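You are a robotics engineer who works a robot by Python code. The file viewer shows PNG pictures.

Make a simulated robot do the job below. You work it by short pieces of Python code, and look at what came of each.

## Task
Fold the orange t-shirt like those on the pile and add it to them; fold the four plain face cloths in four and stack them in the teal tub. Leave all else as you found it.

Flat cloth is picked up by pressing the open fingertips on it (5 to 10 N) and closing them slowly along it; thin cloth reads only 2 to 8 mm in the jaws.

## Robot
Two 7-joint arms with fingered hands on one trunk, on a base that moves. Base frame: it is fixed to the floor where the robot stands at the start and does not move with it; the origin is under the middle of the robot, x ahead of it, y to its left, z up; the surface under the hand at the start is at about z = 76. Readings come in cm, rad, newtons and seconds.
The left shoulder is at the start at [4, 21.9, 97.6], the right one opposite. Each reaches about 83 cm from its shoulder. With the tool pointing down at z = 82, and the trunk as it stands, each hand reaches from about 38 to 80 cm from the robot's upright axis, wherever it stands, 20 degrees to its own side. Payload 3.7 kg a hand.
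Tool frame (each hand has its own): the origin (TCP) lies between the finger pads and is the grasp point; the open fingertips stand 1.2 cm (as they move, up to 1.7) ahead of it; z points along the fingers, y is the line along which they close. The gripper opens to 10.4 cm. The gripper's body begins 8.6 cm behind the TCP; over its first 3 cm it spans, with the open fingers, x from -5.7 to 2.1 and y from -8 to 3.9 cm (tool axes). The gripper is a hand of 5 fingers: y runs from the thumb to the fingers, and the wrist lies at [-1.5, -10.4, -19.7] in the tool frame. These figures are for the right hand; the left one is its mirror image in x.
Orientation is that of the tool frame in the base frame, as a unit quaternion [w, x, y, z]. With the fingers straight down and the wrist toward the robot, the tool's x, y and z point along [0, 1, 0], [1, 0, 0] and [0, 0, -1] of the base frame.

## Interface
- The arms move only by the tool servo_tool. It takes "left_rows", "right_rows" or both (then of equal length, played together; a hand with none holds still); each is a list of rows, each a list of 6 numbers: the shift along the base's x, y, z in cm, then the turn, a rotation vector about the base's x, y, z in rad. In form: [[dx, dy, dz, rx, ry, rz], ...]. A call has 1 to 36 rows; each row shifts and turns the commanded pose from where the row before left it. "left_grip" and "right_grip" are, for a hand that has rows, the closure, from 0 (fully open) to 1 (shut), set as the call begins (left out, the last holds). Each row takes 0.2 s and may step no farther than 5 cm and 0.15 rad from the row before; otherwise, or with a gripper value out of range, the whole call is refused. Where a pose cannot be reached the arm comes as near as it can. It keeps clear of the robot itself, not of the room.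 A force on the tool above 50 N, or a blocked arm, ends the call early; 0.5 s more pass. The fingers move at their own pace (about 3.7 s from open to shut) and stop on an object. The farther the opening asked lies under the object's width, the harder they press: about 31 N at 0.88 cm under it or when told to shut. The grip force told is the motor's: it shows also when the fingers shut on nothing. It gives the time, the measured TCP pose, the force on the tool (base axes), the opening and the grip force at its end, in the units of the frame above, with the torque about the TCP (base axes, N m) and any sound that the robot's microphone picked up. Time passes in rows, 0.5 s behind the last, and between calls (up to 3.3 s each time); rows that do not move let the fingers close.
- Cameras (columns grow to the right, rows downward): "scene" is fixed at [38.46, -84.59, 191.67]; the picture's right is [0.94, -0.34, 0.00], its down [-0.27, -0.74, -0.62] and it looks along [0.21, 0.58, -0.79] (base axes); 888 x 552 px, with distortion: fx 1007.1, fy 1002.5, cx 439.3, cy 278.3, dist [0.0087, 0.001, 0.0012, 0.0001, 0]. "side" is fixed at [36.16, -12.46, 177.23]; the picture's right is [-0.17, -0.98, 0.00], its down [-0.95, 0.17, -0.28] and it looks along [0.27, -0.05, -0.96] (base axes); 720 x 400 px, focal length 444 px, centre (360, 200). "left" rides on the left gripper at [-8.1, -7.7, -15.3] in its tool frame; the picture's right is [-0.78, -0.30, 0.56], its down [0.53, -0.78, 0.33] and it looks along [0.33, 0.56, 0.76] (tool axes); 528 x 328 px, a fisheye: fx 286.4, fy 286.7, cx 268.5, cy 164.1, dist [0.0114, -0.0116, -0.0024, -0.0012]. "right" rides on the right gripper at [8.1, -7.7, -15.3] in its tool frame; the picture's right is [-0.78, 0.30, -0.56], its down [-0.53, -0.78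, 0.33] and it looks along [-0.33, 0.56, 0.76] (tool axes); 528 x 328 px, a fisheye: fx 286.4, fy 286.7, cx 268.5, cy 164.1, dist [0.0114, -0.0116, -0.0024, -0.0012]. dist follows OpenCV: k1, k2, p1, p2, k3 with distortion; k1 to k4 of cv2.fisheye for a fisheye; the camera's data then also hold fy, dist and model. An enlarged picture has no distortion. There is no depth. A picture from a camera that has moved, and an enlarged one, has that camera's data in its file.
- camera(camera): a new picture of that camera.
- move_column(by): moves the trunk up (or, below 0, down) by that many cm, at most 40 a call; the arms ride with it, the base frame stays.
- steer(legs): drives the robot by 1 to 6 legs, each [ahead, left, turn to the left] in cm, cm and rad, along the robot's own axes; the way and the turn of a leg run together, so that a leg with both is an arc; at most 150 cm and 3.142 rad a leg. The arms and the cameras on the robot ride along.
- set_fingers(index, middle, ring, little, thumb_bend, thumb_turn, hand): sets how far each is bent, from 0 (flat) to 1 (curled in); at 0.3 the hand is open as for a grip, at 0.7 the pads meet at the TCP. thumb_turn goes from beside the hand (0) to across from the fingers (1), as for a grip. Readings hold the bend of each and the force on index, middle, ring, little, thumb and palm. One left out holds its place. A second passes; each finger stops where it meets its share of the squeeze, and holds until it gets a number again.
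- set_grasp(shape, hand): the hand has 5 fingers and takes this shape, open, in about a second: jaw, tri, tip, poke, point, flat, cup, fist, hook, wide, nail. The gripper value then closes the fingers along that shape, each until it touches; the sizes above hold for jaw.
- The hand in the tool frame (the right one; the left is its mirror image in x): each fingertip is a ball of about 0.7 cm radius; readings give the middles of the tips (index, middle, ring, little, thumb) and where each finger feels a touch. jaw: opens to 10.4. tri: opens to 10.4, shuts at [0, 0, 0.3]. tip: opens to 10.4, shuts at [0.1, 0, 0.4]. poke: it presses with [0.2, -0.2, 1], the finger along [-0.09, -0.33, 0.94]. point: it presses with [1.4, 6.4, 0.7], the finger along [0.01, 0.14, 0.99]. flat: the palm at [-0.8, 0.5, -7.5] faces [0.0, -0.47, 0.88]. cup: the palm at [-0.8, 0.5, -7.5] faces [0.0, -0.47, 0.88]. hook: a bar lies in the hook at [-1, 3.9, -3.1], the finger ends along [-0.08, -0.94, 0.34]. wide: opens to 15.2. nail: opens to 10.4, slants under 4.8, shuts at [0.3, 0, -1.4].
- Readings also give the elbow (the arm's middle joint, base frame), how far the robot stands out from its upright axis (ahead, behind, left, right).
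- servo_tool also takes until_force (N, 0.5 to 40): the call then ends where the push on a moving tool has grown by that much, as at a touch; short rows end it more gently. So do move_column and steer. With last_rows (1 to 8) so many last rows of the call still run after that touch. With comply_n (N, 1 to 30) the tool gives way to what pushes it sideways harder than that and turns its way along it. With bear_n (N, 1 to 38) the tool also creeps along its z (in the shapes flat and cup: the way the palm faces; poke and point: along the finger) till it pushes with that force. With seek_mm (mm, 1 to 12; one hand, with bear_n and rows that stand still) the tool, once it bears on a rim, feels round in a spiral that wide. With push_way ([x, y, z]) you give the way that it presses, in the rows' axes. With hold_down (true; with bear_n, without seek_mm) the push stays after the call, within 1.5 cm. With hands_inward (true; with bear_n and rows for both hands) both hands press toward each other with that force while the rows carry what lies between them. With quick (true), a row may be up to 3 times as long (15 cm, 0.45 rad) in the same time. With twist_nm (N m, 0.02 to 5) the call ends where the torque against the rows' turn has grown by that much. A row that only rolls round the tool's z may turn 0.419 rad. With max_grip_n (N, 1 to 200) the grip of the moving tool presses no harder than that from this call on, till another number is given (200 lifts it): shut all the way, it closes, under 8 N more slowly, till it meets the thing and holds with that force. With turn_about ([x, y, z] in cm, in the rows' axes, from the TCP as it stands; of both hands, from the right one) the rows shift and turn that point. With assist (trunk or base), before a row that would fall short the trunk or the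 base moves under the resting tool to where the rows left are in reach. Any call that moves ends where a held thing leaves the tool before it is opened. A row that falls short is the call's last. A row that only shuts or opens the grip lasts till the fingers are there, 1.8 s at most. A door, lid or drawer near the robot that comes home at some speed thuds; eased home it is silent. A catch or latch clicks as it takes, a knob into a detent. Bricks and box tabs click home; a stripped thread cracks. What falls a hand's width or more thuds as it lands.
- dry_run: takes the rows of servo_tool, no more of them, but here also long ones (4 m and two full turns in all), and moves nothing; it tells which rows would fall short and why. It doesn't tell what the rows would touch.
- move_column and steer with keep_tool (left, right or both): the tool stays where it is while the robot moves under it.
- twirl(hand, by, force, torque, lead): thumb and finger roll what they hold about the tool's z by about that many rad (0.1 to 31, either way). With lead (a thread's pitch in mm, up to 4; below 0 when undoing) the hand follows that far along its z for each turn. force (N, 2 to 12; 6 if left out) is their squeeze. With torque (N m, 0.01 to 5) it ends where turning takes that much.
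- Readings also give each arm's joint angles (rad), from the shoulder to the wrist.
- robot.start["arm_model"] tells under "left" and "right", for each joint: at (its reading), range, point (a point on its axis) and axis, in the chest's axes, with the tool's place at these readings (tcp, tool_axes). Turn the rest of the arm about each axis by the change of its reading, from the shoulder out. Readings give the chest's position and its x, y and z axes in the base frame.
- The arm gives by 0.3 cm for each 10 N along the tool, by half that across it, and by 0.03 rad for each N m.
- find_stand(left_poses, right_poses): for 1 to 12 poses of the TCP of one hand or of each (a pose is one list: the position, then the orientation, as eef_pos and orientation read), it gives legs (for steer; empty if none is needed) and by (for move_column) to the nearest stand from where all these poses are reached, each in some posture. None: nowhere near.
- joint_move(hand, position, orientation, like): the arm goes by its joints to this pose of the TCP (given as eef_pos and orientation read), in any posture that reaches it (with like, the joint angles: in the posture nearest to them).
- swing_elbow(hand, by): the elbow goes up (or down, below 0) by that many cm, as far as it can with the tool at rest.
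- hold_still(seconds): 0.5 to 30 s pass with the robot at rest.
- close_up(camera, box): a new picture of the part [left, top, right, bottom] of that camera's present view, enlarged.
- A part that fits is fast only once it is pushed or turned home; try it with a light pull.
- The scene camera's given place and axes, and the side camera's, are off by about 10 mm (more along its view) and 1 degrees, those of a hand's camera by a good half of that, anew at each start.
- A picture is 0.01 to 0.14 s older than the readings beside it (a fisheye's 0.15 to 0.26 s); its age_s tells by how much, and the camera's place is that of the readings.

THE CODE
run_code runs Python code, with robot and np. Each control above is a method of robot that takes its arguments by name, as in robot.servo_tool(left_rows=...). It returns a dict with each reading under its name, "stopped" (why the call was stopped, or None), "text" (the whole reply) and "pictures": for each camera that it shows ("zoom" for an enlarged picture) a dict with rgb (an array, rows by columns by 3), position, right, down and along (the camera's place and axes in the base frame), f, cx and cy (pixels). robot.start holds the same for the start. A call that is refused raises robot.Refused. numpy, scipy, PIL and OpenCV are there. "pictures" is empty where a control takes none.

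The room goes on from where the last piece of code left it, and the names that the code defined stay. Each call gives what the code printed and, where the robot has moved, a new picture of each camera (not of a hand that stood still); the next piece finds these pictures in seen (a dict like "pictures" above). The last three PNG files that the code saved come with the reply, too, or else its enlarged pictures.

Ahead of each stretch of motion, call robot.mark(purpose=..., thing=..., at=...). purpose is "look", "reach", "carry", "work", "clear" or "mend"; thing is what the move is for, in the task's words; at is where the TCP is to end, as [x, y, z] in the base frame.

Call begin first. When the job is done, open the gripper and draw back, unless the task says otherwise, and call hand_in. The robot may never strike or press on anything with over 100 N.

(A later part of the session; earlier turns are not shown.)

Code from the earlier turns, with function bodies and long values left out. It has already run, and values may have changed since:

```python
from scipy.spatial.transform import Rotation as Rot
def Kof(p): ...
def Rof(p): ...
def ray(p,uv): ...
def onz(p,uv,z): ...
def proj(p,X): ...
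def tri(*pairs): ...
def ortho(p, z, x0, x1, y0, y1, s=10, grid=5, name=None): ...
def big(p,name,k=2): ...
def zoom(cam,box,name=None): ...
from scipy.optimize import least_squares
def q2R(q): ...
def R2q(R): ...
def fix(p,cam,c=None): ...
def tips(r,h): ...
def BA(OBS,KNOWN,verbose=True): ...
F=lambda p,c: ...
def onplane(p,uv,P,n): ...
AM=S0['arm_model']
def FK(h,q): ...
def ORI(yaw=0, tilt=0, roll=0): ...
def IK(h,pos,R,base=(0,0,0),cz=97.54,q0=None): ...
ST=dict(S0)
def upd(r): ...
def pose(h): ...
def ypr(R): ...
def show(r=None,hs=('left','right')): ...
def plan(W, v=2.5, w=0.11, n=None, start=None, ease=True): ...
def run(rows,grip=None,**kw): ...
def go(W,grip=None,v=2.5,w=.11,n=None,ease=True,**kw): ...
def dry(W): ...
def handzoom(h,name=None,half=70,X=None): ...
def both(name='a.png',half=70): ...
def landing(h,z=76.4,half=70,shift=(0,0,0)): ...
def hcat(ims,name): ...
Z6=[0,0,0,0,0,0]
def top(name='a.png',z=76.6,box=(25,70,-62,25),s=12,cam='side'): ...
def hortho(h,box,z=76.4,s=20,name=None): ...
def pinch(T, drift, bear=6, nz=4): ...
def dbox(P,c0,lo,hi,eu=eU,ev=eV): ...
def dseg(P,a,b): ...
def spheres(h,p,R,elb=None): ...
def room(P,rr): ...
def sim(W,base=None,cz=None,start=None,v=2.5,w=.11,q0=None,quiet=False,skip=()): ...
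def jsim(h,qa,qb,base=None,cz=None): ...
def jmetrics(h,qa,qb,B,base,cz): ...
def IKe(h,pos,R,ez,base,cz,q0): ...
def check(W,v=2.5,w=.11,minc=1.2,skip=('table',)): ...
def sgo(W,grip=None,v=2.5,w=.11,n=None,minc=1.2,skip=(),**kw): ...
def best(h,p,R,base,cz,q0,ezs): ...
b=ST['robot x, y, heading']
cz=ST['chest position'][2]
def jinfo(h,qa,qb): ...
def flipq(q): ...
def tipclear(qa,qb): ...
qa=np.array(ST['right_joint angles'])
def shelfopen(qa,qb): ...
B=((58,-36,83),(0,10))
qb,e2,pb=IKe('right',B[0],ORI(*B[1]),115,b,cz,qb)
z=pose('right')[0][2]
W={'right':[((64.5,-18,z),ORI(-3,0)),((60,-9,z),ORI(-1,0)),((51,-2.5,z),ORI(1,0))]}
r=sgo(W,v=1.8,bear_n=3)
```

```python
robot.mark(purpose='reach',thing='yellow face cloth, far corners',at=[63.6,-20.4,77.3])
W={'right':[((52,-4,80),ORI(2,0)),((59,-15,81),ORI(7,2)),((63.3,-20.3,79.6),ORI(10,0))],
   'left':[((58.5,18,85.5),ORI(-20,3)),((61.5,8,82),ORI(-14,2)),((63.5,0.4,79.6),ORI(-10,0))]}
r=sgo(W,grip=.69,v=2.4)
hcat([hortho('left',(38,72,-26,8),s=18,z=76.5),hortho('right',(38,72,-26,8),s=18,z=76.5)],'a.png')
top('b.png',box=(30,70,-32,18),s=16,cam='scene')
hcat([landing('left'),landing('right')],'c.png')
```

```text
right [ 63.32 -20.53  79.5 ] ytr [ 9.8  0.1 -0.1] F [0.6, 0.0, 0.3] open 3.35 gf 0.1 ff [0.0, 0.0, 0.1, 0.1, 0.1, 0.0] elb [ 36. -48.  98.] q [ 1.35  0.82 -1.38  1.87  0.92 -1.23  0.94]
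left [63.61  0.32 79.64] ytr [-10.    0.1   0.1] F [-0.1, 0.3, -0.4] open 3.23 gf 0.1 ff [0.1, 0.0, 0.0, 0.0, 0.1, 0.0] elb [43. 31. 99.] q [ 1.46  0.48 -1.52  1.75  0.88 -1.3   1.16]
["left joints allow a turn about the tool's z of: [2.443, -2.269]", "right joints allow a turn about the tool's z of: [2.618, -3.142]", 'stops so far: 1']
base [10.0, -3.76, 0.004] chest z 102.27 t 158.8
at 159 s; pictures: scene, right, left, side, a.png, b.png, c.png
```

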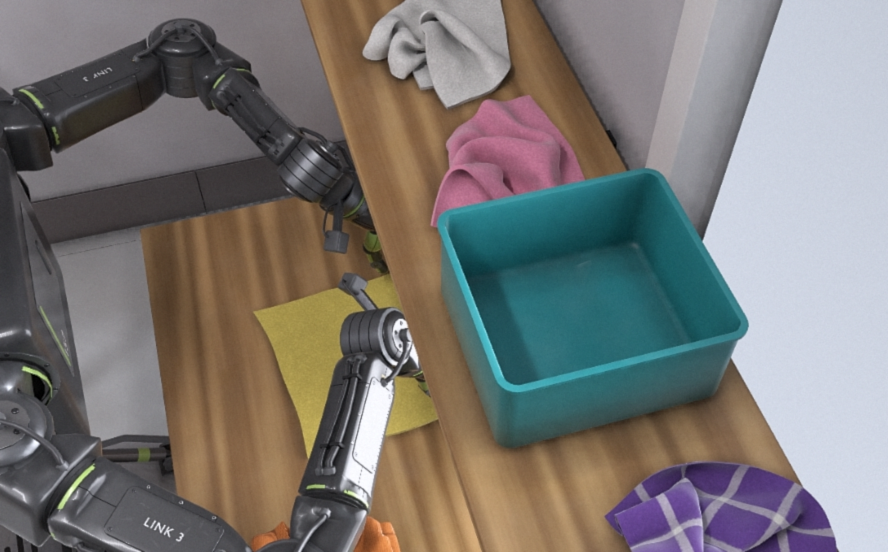

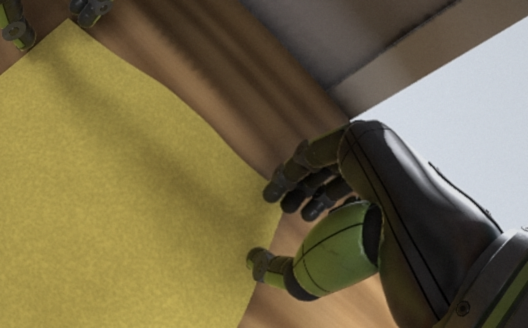

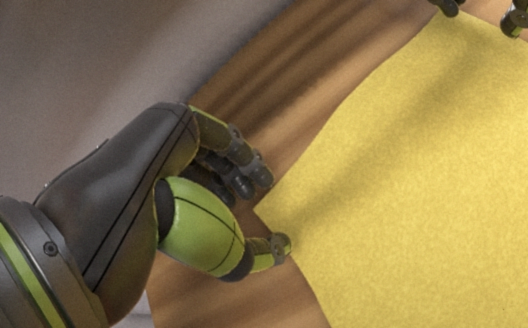

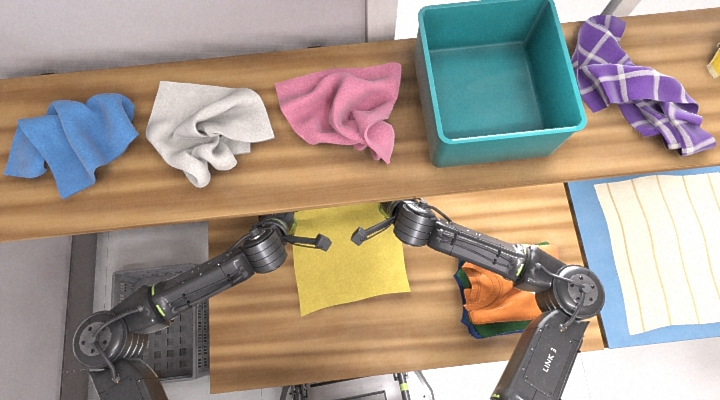

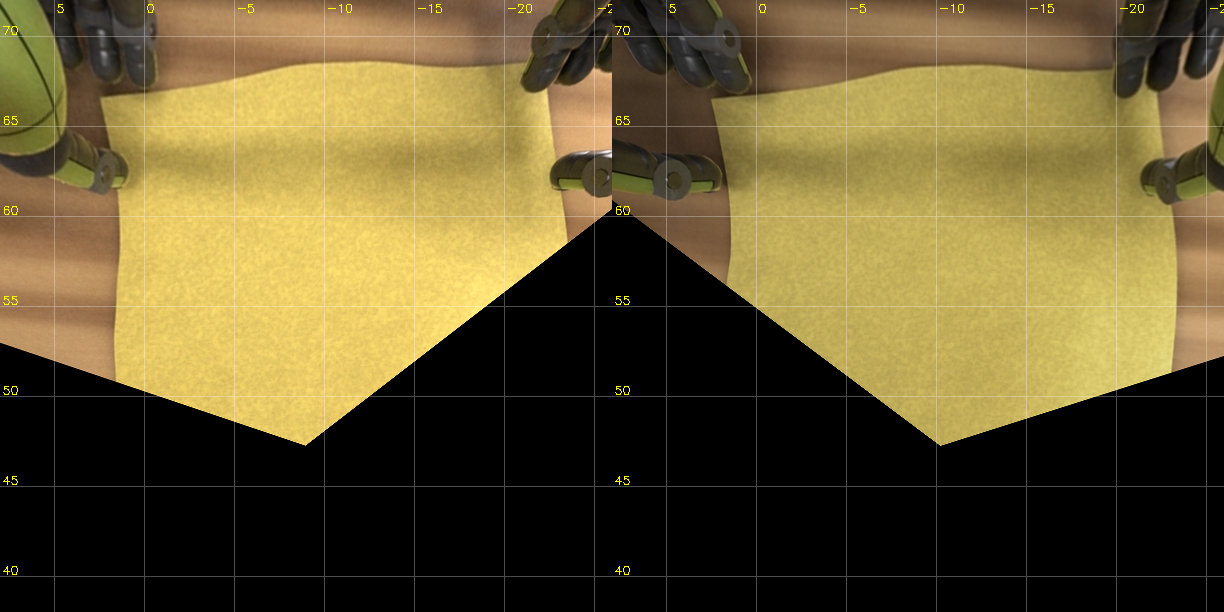

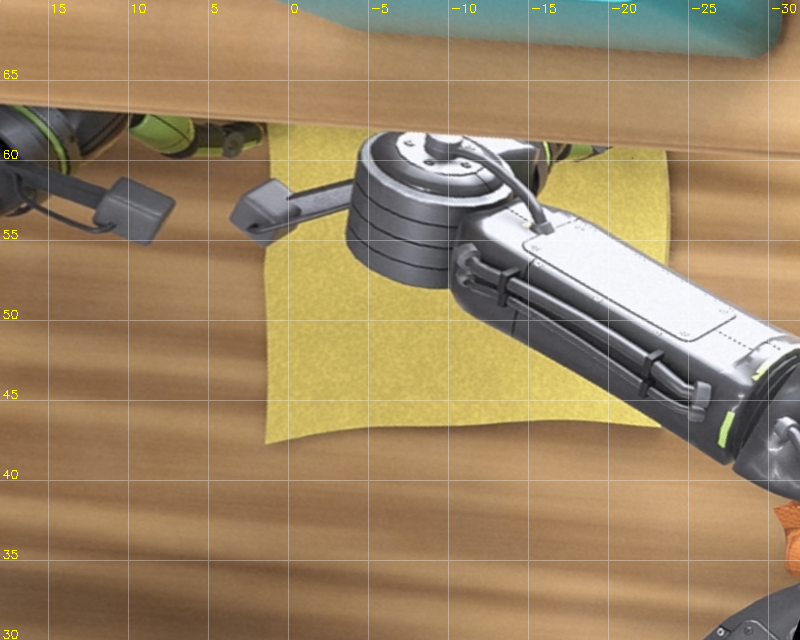

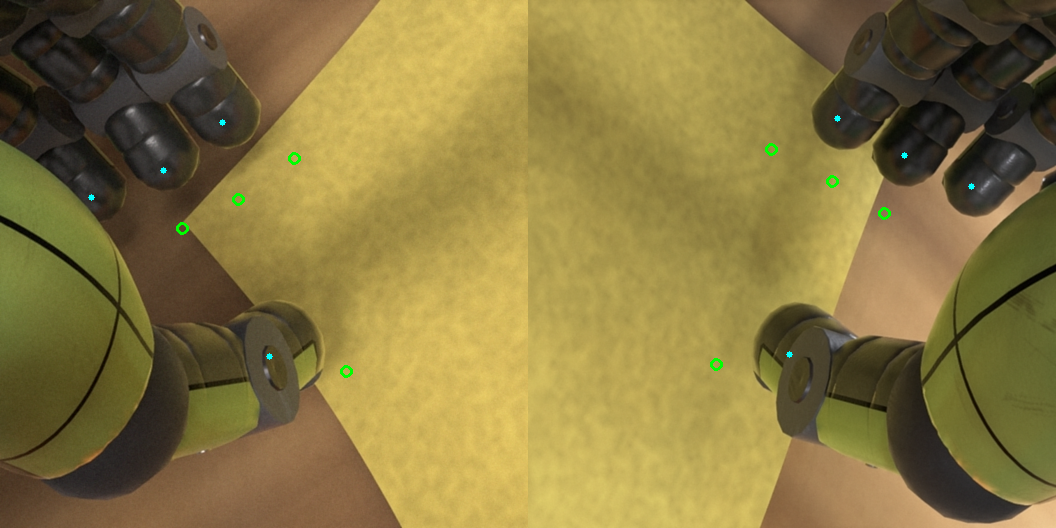

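```python
r=pinch({'left':((63.8,0.0,77.6),ORI(-10)),'right':((65.3,-20.4,77.6),ORI(10))},{'left':(-.6,.05),'right':(-.6,-.05)},bear=5)
print(ST['left_fingertips'],ST['right_fingertips'])
za,zb=both(half=90)
robot.mark(purpose='work',thing='yellow face cloth',at=[47.8,-21.6,79.5])
W={'left':[((61.8,0,81),ORI(-10,6)),((58,-.3,84.5),ORI(-10,13)),((54.5,-.5,85.2),ORI(-10,17))],
   'right':[((63.3,-20.5,81),ORI(10,6)),((59.3,-20.8,84.5),ORI(10,13)),((55.7,-21,85.2),ORI(10,17))]}
r=sgo(W,v=1.8)
za,zb=both('b.png',half=140)
```

```text
left [ 6.377e+01 -2.000e-02  7.716e+01] ytr [-10.    0.2   0.1] F [-0.1, 0.8, 4.4] open 3.26 gf 0.1 ff [0.0, 0.0, 0.0, 0.1, 0.0, 0.0] elb [43. 30. 98.] q [ 1.42  0.47 -1.56  1.72  0.83 -1.26  1.19]
right [ 65.31 -20.38  77.2 ] ytr [10.3 -0.   0. ] F [0.5, -0.6, 4.9] open 3.16 gf 0.1 ff [0.0, 0.0, 0.1, 0.0, 0.0, 0.0] elb [ 37. -47.  97.] q [ 1.31  0.78 -1.4   1.77  0.9  -1.16  0.89]
["left joints allow a turn about the tool's z of: [2.269, -2.269]", "right joints allow a turn about the tool's z of: [2.618, -2.269]", 'stops so far: 1']
base [10.0, -3.76, 0.004] chest z 102.39 t 161.4
left [63.22  0.   77.21] ytr [-10.1   0.4  -0. ] F [0.1, -1.4, 5.2] open 0.0 gf 31.0 ff [0.0, 0.0, 0.0, 0.0, 0.1, 0.1] elb [42. 31. 98.] q [ 1.42  0.48 -1.56  1.75  0.83 -1.26  1.2 ]
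right [ 64.71 -20.23  77.27] ytr [10.4  0.   0.2] F [-0.5, 2.9, 5.6] open 0.0 gf 31.5 ff [0.0, 0.0, 0.1, 0.0, 0.0, 0.1] elb [ 37. -47.  97.] q [ 1.31  0.79 -1.39  1.79  0.9  -1.17  0.9 ]
["left joints allow a turn about the tool's z of: [2.443, -2.269]", "right joints allow a turn about the tool's z of: [2.793, -2.443]", 'stops so far: 1']
base [10.0, -3.75, 0.004] chest z 102.39 t 163.5
[[-0.55, 0.5, 0.49], [1.04, 0.62, 0.52], [2.75, 0.06, 0.14], [4.27, 0.09, -1.2], [0.03, -0.97, 0.37]] [[0.26, 0.39, 0.41], [-1.2, 0.48, 0.46], [-2.79, 0.04, -0.05], [-4.2, 0.27, -1.17], [-0.19, -1.02, 0.42]]
left [54.44 -0.48 84.86] ytr [-9.8 16.8 -0.3] F [0.1, -2.2, -0.1] open 0.0 gf 31.0 ff [0.0, 0.1, 0.0, 0.1, 0.0, 0.1] elb [ 41.  33. 100.] q [ 1.47  0.56 -1.53  2.28  0.56 -1.57  1.53]
right [ 55.68 -21.14  84.9 ] ytr [ 9.7 16.6 -0. ] F [1.3, 2.2, 0.3] open 0.0 gf 31.2 ff [0.1, 0.1, 0.0, 0.1, 0.0, 0.1] elb [ 30. -53.  98.] q [ 1.27  1.06 -1.3   2.38  0.62 -1.28  1.2 ]
["left joints allow a turn about the tool's z of: [4.363, -1.396]", "right joints allow a turn about the tool's z of: [1.745, -4.189]", 'stops so far: 1']
base [10.0, -3.76, 0.004] chest z 102.33 t 165.8
at 166 s; pictures: scene, right, left, side, a.png, b.png
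```

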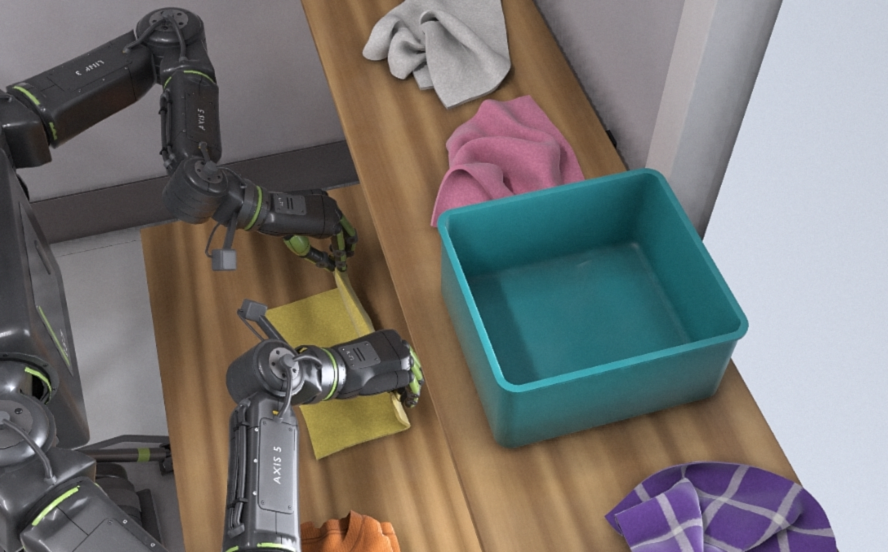

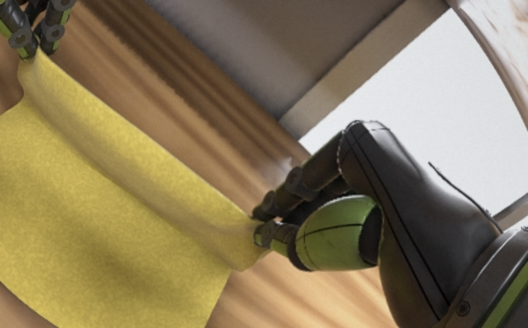

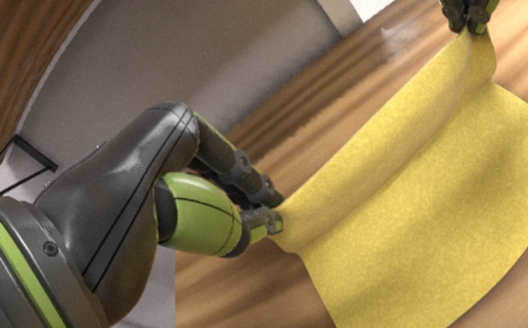

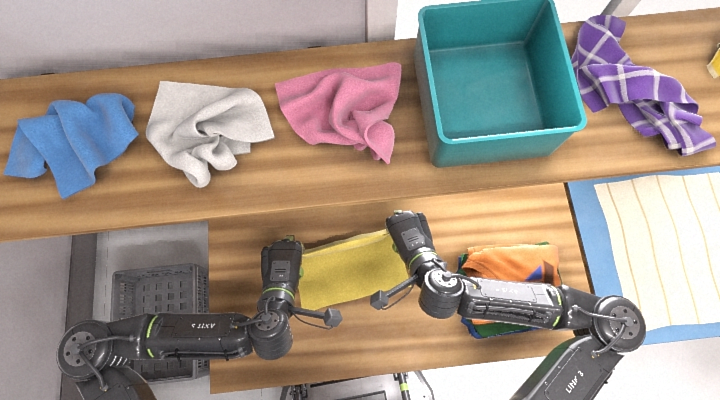

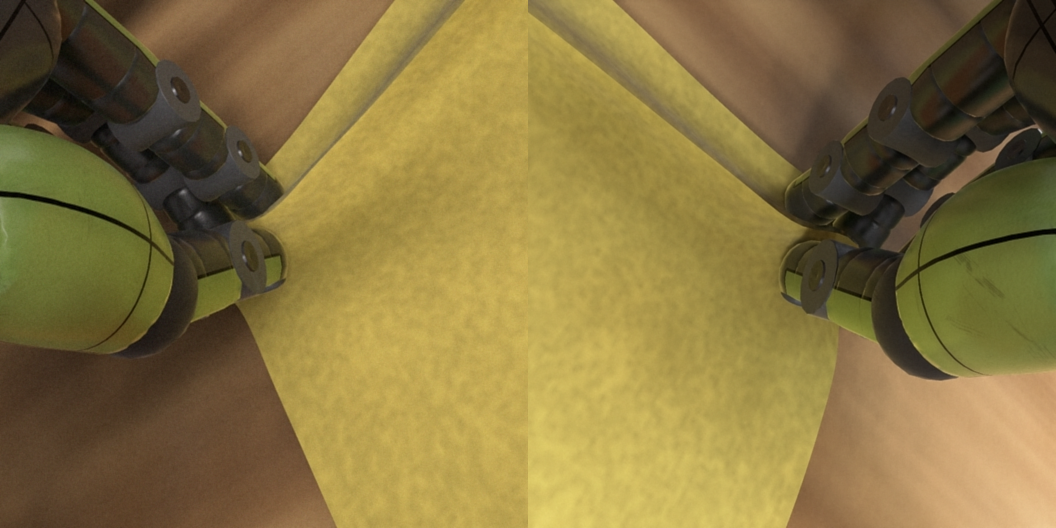

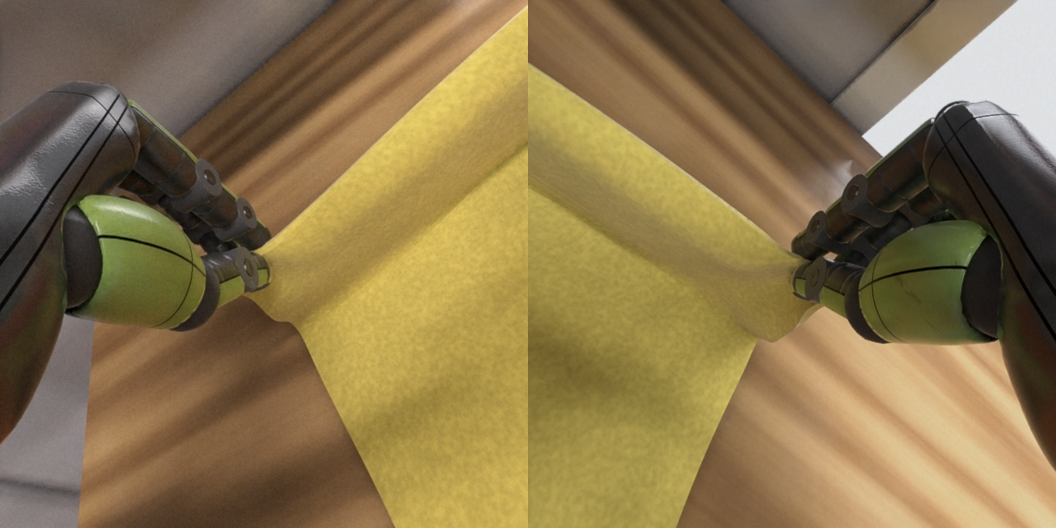

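```python
hcat([top(None,box=(36,66,-28,8),s=18,z=76.4),top(None,box=(36,66,-28,8),s=18,z=76.4,cam='scene')],'a.png')
```

```text
at 166 s; pictures: a.png
```

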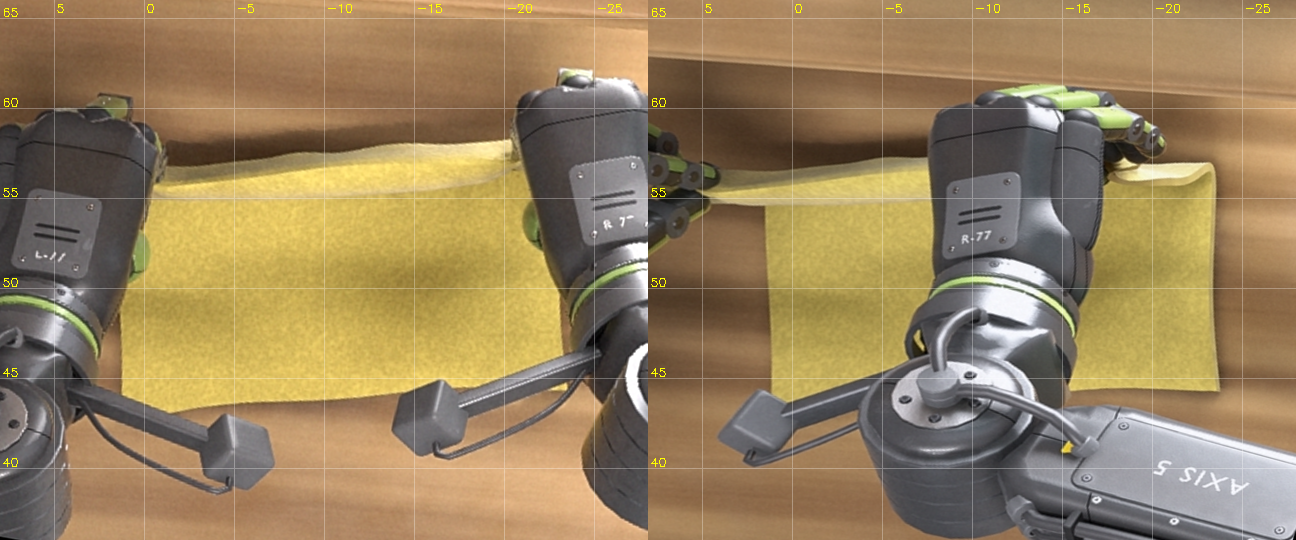

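```python
W={'left':[((50.8,-.85,83.2),ORI(-10,12)),((47.6,-1.15,79.2),ORI(-10,5))],
   'right':[((52.3,-21.4,83.2),ORI(10,12)),((49.3,-21.65,79.2),ORI(10,5))]}
r=sgo(W,v=1.6)
hcat([top(None,box=(36,66,-28,8),s=18,z=77),top(None,box=(36,66,-28,8),s=18,z=77,cam='scene')],'a.png')
za,zb=both('b.png',half=140)
```

```text
left [47.58 -1.15 79.16] ytr [-9.9  4.9 -0.1] F [0.0, -1.7, 0.1] open 0.0 gf 30.8 ff [0.0, 0.1, 0.1, 0.1, 0.1, 0.0] elb [42. 31. 97.] q [ 1.38  0.49 -1.58  2.35  0.65 -1.68  1.62]
right [ 49.24 -21.68  79.24] ytr [10.2  5.4  0. ] F [0.4, 1.9, 0.9] open 0.0 gf 31.0 ff [0.1, 0.0, 0.0, 0.0, 0.0, 0.1] elb [ 29. -53.  97.] q [ 1.2   1.1  -1.37  2.47  0.67 -1.34  1.24]
["left joints allow a turn about the tool's z of: [4.538, -1.222]", "right joints allow a turn about the tool's z of: [1.571, -4.189]", 'stops so far: 1']
base [10.0, -3.76, 0.004] chest z 102.34 t 167.7
at 168 s; pictures: scene, right, left, side, a.png, b.png
```

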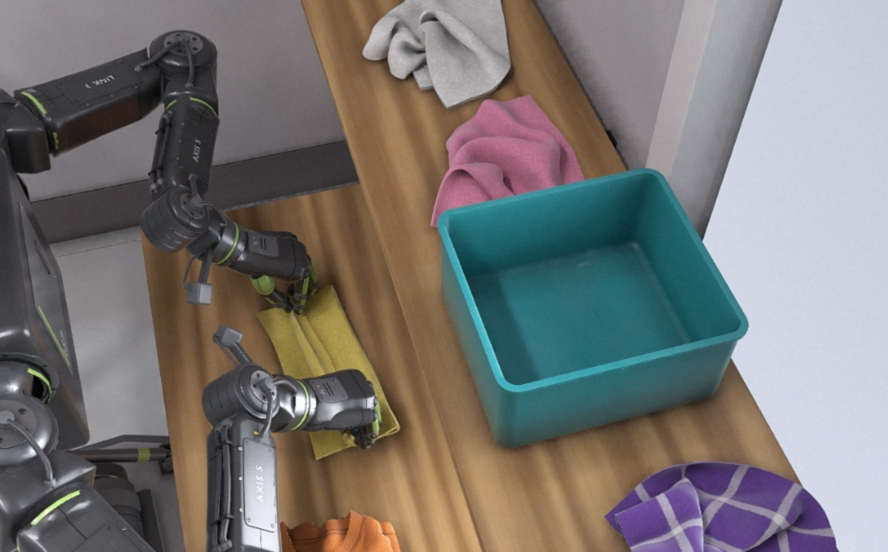

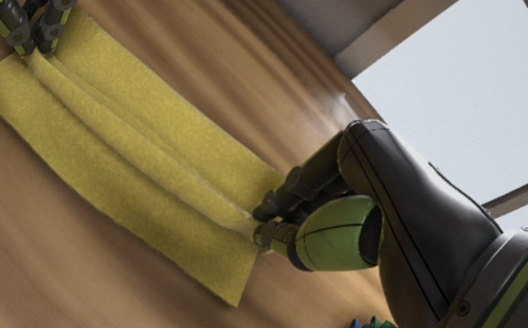

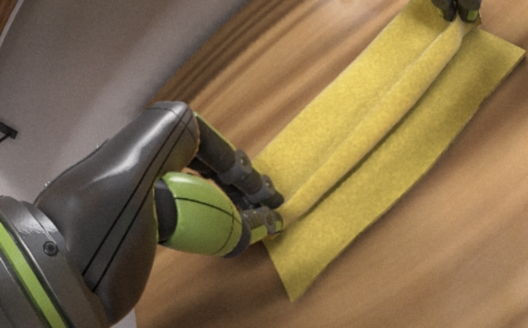

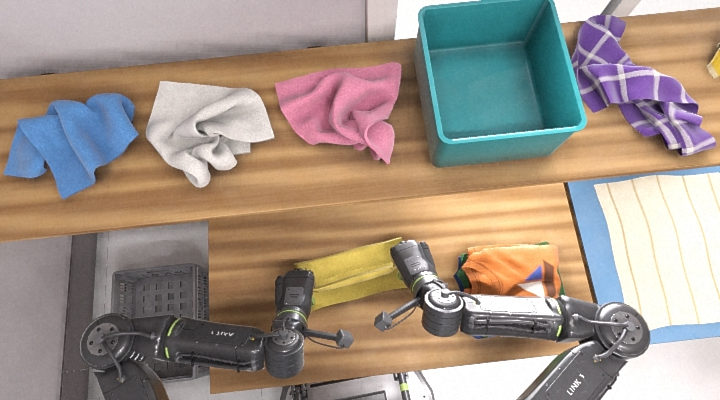

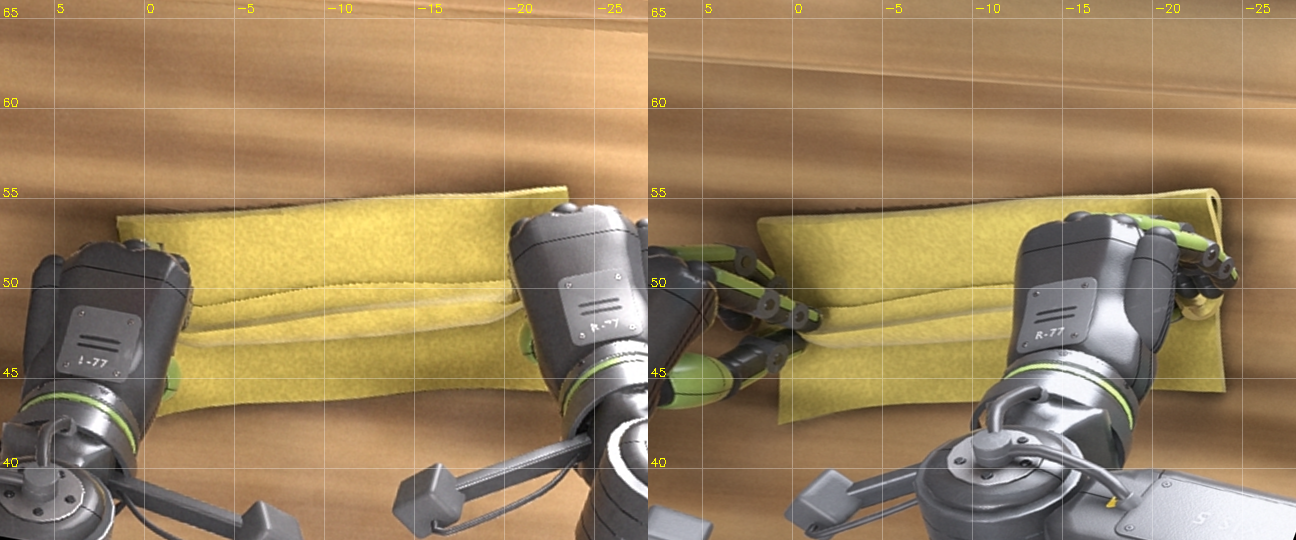

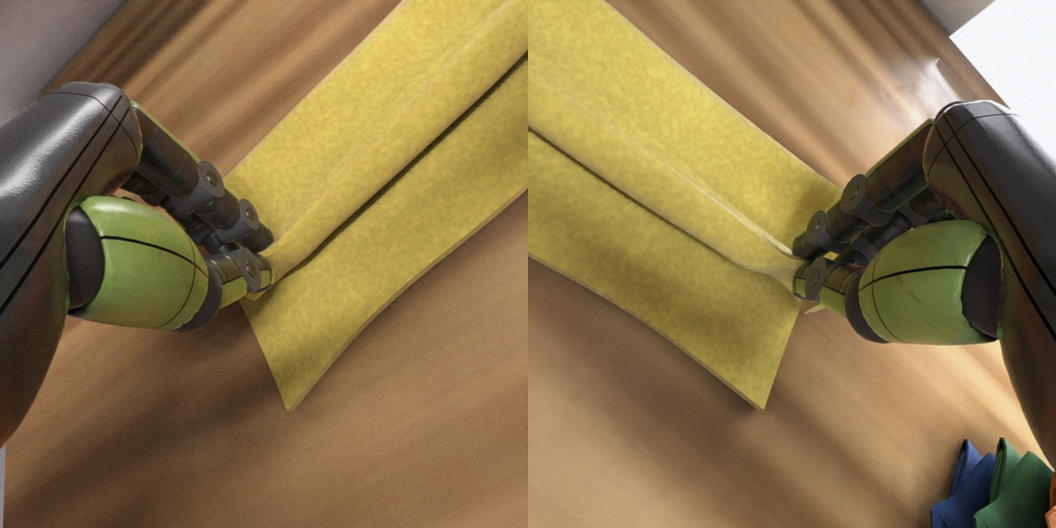

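```python
robot.mark(purpose='clear',thing='yellow face cloth',at=[47.8,-21.6,79.3])
r=go({'left':[((46.1,-1.1,79.2),ORI(-10,-1))],'right':[((47.8,-21.6,79.2),ORI(10,-1))]},grip=.62,n=8);show(r)
hcat([top(None,box=(36,66,-28,8),s=18,z=77),top(None,box=(36,66,-28,8),s=18,z=77,cam='scene')],'a.png')
za,zb=both('b.png',half=140)
```

```text
left [46.13 -1.06 79.2 ] ytr [-10.3  -0.9   0.2] F [-0.4, 0.1, -0.2] open 3.96 gf 0.1 ff [0.0, 0.1, 0.0, 0.0, 0.0, 0.1] elb [42. 31. 97.] q [ 1.39  0.48 -1.53  2.34  0.79 -1.69  1.6 ]
right [ 47.91 -21.66  79.14] ytr [10.1 -1.1 -0.1] F [0.3, -0.2, 0.3] open 3.86 gf 0.0 ff [0.0, 0.1, 0.1, 0.0, 0.0, 0.0] elb [ 30. -53.  97.] q [ 1.24  1.08 -1.35  2.45  0.83 -1.4   1.2 ]
["left joints allow a turn about the tool's z of: [4.363, -1.396]", "right joints allow a turn about the tool's z of: [1.571, -4.189]", 'stops so far: 1']
base [10.01, -3.76, 0.004] chest z 102.34 t 169.6
at 170 s; pictures: scene, right, left, side, a.png, b.png
```

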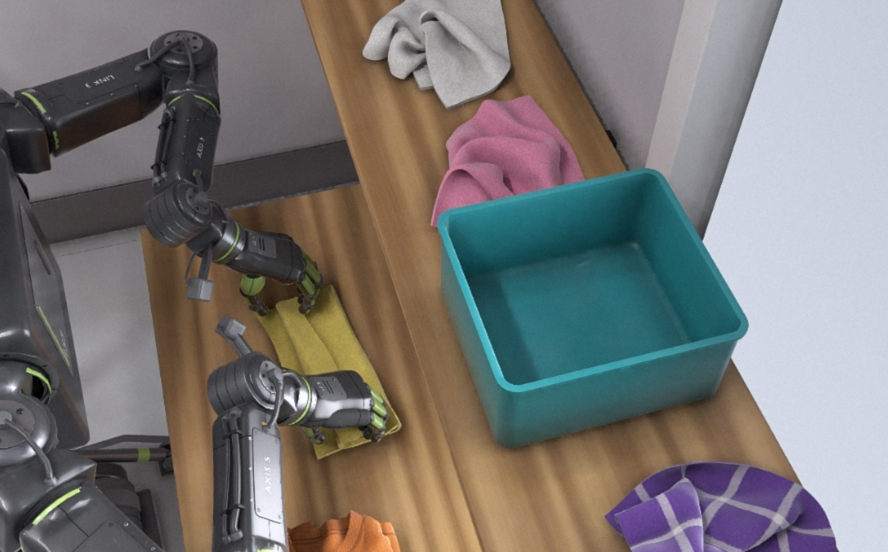

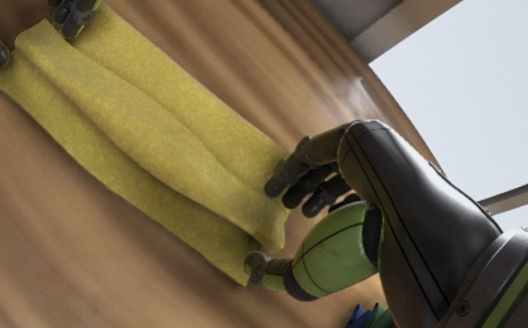

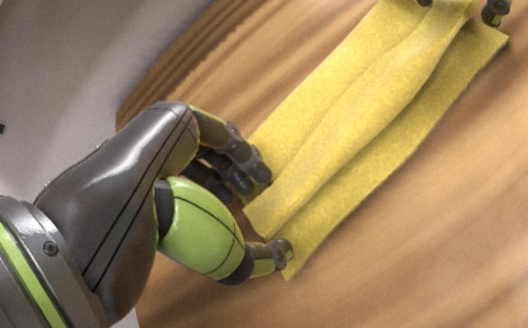

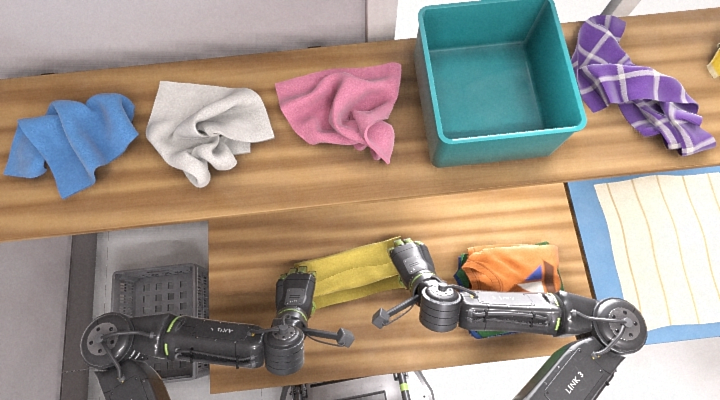

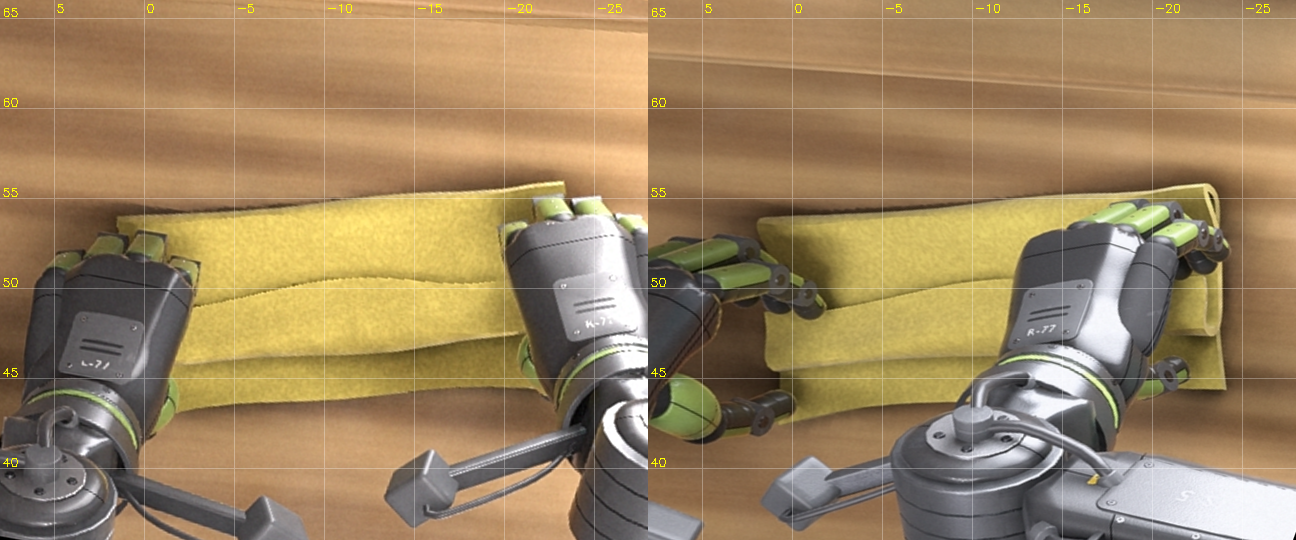

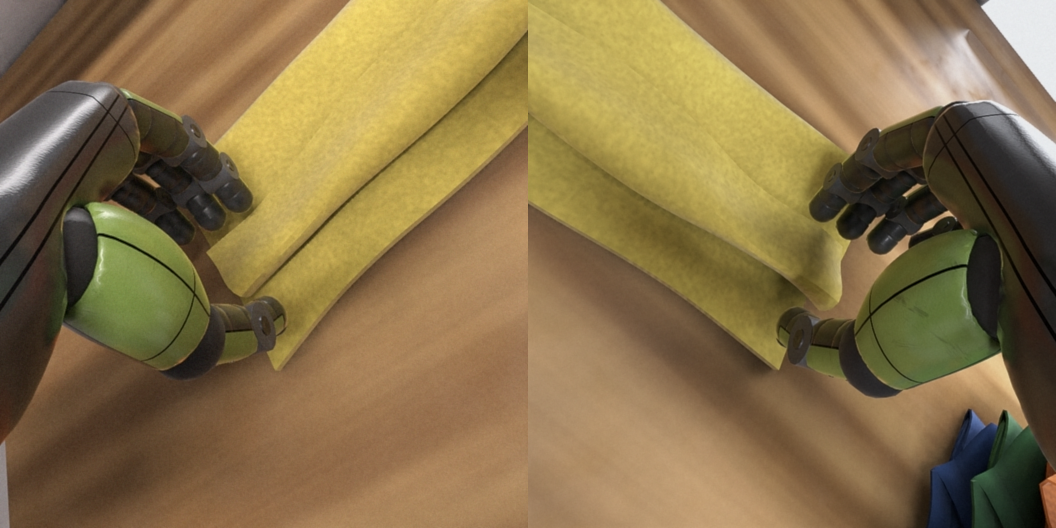

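```python
def byfinger(h,P,R,idx=(0,1)):
    # TCP pose that puts the mean of these fingertips' centres at P
    return (np.array(P,float)-R@np.array(ST[h+'_fingertips'])[list(idx)].mean(0),R)
robot.mark(purpose='work',thing='yellow face cloth, smooth the edge',at=[40,-21.5,79])
W={'left':[byfinger('left',(49.8,-1.3,78.0),ORI(-10,-5)),byfinger('left',(49.2,-1.3,77.6),ORI(-10,-6)),byfinger('left',(45.5,-1.5,77.7),ORI(-10,-12)),byfinger('left',(41.8,-1.6,77.9),ORI(-10,-18))],
   'right':[byfinger('right',(51.4,-20.6,78.0),ORI(10,-5)),byfinger('right',(50.8,-20.6,77.6),ORI(10,-6)),byfinger('right',(47.1,-20.7,77.7),ORI(10,-12)),byfinger('right',(43.4,-20.8,77.9),ORI(10,-19))]}
print(check(W,v=1.1))
r=sgo(W,v=1.1)
hcat([top(None,box=(36,66,-28,8),s=18,z=77),top(None,box=(36,66,-28,8),s=18,z=77,cam='scene')],'a.png')
za,zb=both('b.png',half=140)
```

```text
[('hands', 10, np.float64(-0.6))]
Traceback (most recent call last):
  File "code71", line 8, in <module>
    r=sgo(W,v=1.1)
  File "code53", line 21, in sgo
    if bad: raise RuntimeError('not run: '+str(bad[:4]+bad[-2:]))
            ^^^^^^^^^^^^^^^^^^^^^^^^^^^^^^^^^^^^^^^^^^^^^^^^^^^^^
RuntimeError: not run: [('hands', 10, np.float64(-0.6)), ('hands', 10, np.float64(-0.6))]
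at 170 s; pictures: none, as the robot has not moved
```

```python
W={'left':[byfinger('left',(49.8,-1.1,78.0),ORI(-13,-4)),byfinger('left',(49.2,-1.0,77.6),ORI(-15,-5)),byfinger('left',(45.5,-1.1,77.7),ORI(-21,-10)),byfinger('left',(41.8,-1.2,77.9),ORI(-27,-14))],
   'right':[byfinger('right',(51.4,-20.9,78.0),ORI(13,-4)),byfinger('right',(50.8,-21.0,77.6),ORI(15,-5)),byfinger('right',(47.1,-21.2,77.7),ORI(21,-10)),byfinger('right',(43.4,-21.4,77.9),ORI(27,-15))]}
r=sgo(W,v=1.1)
hcat([top(None,box=(36,66,-28,8),s=18,z=77),top(None,box=(36,66,-28,8),s=18,z=77,cam='scene')],'a.png')
za,zb=both('b.png',half=140)
```

```text
Traceback (most recent call last):
  File "code72", line 3, in <module>
    r=sgo(W,v=1.1)
  File "code53", line 21, in sgo
    if bad: raise RuntimeError('not run: '+str(bad[:4]+bad[-2:]))
            ^^^^^^^^^^^^^^^^^^^^^^^^^^^^^^^^^^^^^^^^^^^^^^^^^^^^^
RuntimeError: not run: [('right', 8, 'ik', 0.6, [1.05, 1.11, -1.08, 2.46, 1.16, -1.49, 0.83]), ('right', 9, 'ik', 0.8, [0.92, 1.07, -0.92, 2.46, 1.17, -1.57, 0.77]), ('right', 8, 'ik', 0.6, [1.05, 1.11, -1.08, 2.46, 1.16, -1.49, 0.83]), ('right', 9, 'ik', 0.8, [0.92, 1.07, -0.92, 2.46, 1.17, -1.57, 0.77])]
at 170 s; pictures: none, as the robot has not moved
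```

```python
def IK(h,pos,R,base=(0,0,0),cz=97.54,q0=None,mg=.02):
    Rb=Rot.from_euler('z',base[2]).as_matrix()
    p=Rb.T@(np.array(pos,float)-[base[0]+.16,base[1],cz]);Rt=Rb.T@R
    rg=np.array(AM[h]['range']);q0=np.array(AM[h]['at'] if q0 is None else q0)
    def f(q):
        a,b,_,_=FK(h,q);return np.r_[a-p,30*Rot.from_matrix(b@Rt.T).as_rotvec(),.05*(q-q0)]
    s=least_squares(f,np.clip(q0,rg[:,0]+mg+.005,rg[:,1]-mg-.005),bounds=(rg[:,0]+mg,rg[:,1]-mg))
    pts=FK(h,s.x)[2]@Rb.T+[base[0]+.16,base[1],cz]
    return s.x,float(np.linalg.norm(s.fun[:6])),pts
W['right'][2]=byfinger('right',(47.1,-21.2,77.7),ORI(21,-11));W['right'][3]=byfinger('right',(43.4,-21.4,77.9),ORI(27,-18))
dry(W)
r=sgo(W,v=1.1)
hcat([top(None,box=(36,66,-28,8),s=18,z=77),top(None,box=(36,66,-28,8),s=18,z=77,cam='scene')],'a.png')
za,zb=both('b.png',half=140)
```

```text
every row is in reach
left fingertips at the last pose, as now bent (base frame): [[41.3, -1.9, 77.9], [42.1, -0.4, 77.9], [42.9, 1.1, 78.3], [44.1, 2.2, 79.4], [36.9, 1.0, 79.3]]
right fingertips at the last pose, as now bent (base frame): [[42.9, -20.7, 77.9], [43.7, -22.2, 77.9], [44.6, -23.7, 78.3], [45.7, -24.7, 79.4], [38.6, -23.6, 79.7]]
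left [39.33 -0.27 79.  ] ytr [-26.9 -14.3   0. ] F [-0.2, 0.1, -0.4] open 3.96 gf 0.1 ff [0.0, 0.1, 0.0, 0.0, 0.0, 0.0] elb [42. 32. 98.] q [ 1.41  0.52 -1.49  2.4   1.09 -1.6   1.38]
right [ 41.01 -22.33  79.19] ytr [ 27.1 -17.8   0.2] F [-0.3, -0.2, 0.3] open 3.86 gf 0.0 ff [0.0, 0.0, 0.1, 0.0, 0.1, 0.1] elb [ 29. -53.  99.] q [ 1.34  1.1  -1.36  2.46  1.25 -1.43  0.88]
["left joints allow a turn about the tool's z of: [4.189, -2.094]", "right joints allow a turn about the tool's z of: [2.443, -3.84]", 'stops so far: 1']
base [10.0, -3.76, 0.004] chest z 102.31 t 172.1
at 172 s; pictures: scene, right, left, side, a.png, b.png
```

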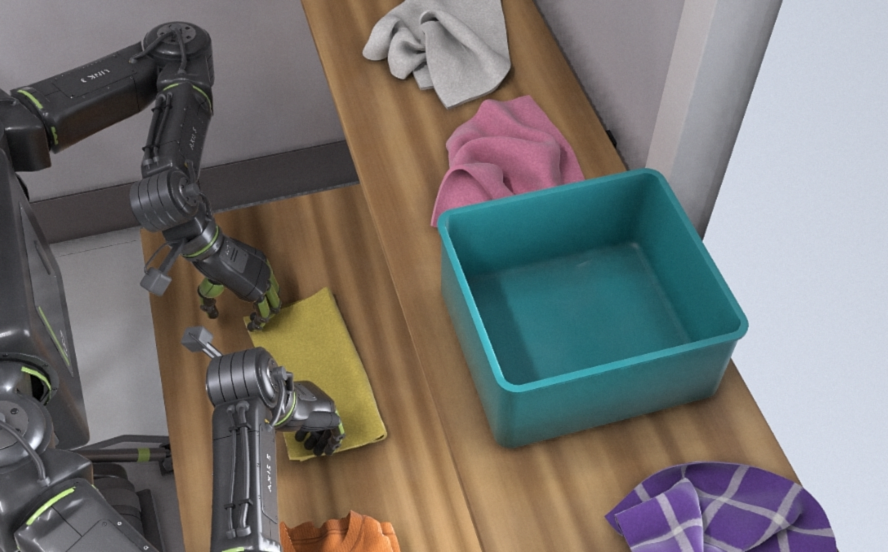

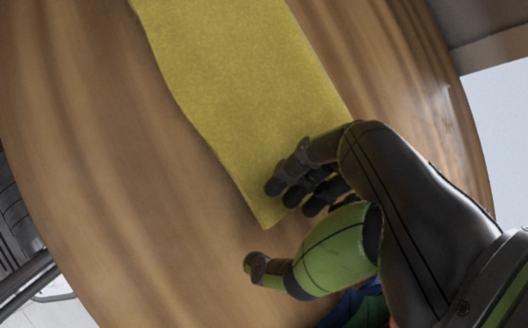

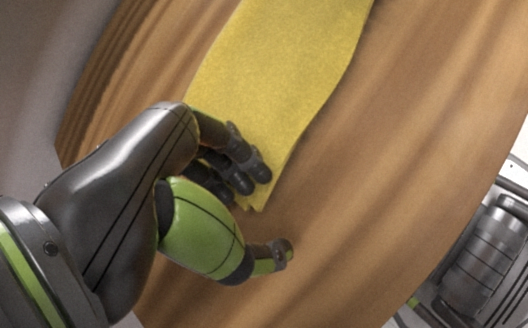

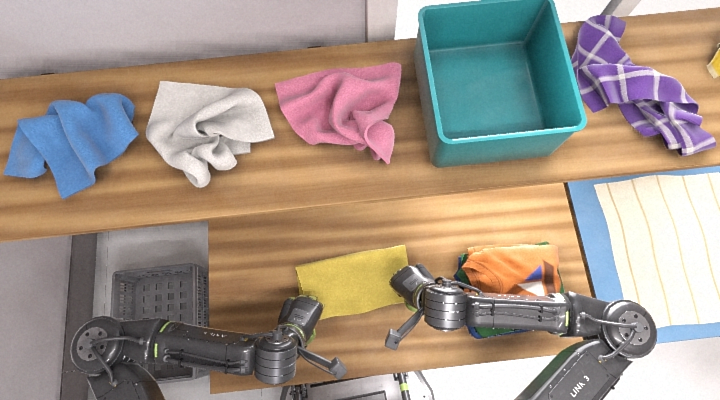

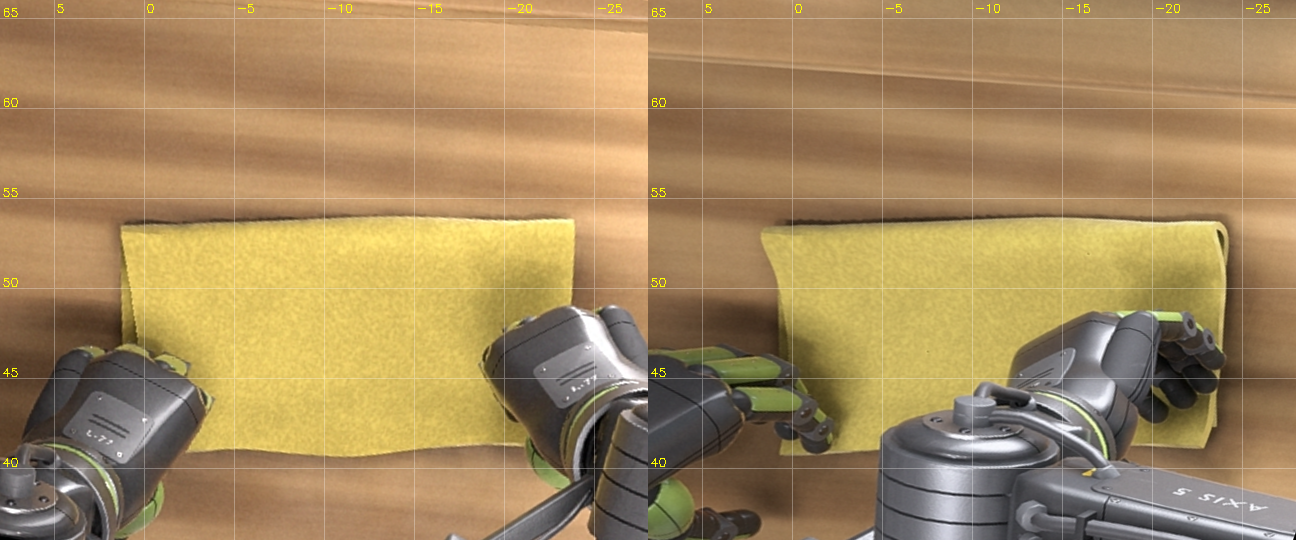

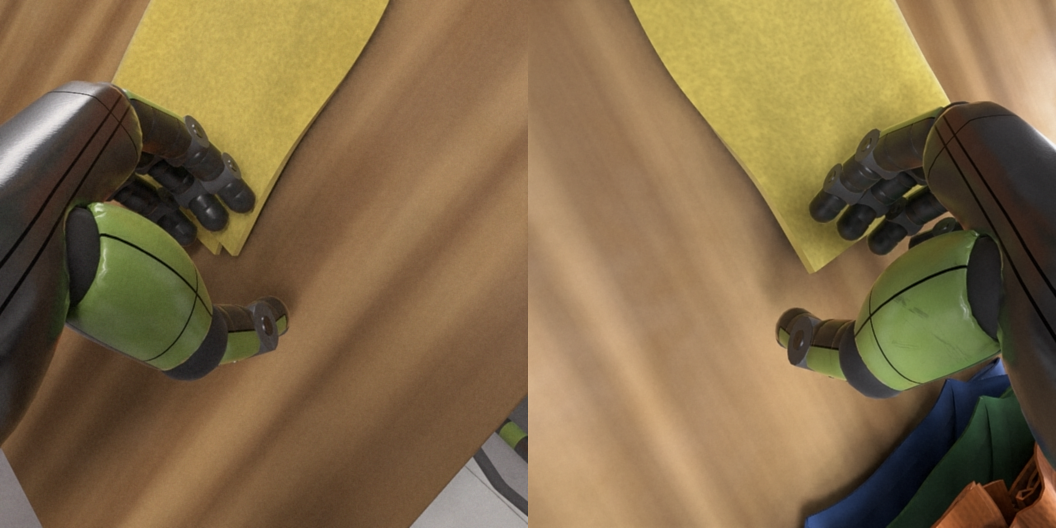

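```python
robot.mark(purpose='reach',thing='yellow face cloth, left end',at=[47,-1,77.6])
W={'left':[((41,2,82.5),ORI(-28,-10)),((47,14,87),ORI(-28,-2)),((54,24,90),ORI(-25,5))],
   'right':[((42.5,-21.5,82),ORI(35,-12)),((45.5,-12,82.5),ORI(62,-4)),((47,-1,79.8),ORI(90,0))]}
r=sgo(W,grip={'left':.69,'right':.75})
hcat([landing('right',z=76.8,half=90),top(None,box=(36,66,-28,8),s=18,z=77)],'a.png')
```

```text
left [54.06 24.02 89.96] ytr [-25.    5.   -0.1] F [-0.3, 0.4, -0.3] open 3.04 gf 0.1 ff [0.0, 0.0, 0.0, 0.0, 0.0, 0.0] elb [ 22.  49. 102.] q [ 1.45  1.38 -1.21  2.14  1.44 -1.1   0.36]
right [47.08 -0.98 79.73] ytr [89.8 -0.3 -0.1] F [0.0, 0.0, 0.3] open 2.51 gf 0.1 ff [0.1, 0.0, 0.0, 0.0, 0.0, 0.0] elb [ 42. -40.  95.] q [ 1.31  0.51 -1.36  1.95  1.49 -1.09 -0.18]
["left joints allow a turn about the tool's z of: [3.316, -2.793]", "right joints allow a turn about the tool's z of: [2.793, -2.967]", 'stops so far: 1']
base [10.0, -3.76, 0.004] chest z 102.41 t 176.4
at 176 s; pictures: scene, right, left, side, a.png
```

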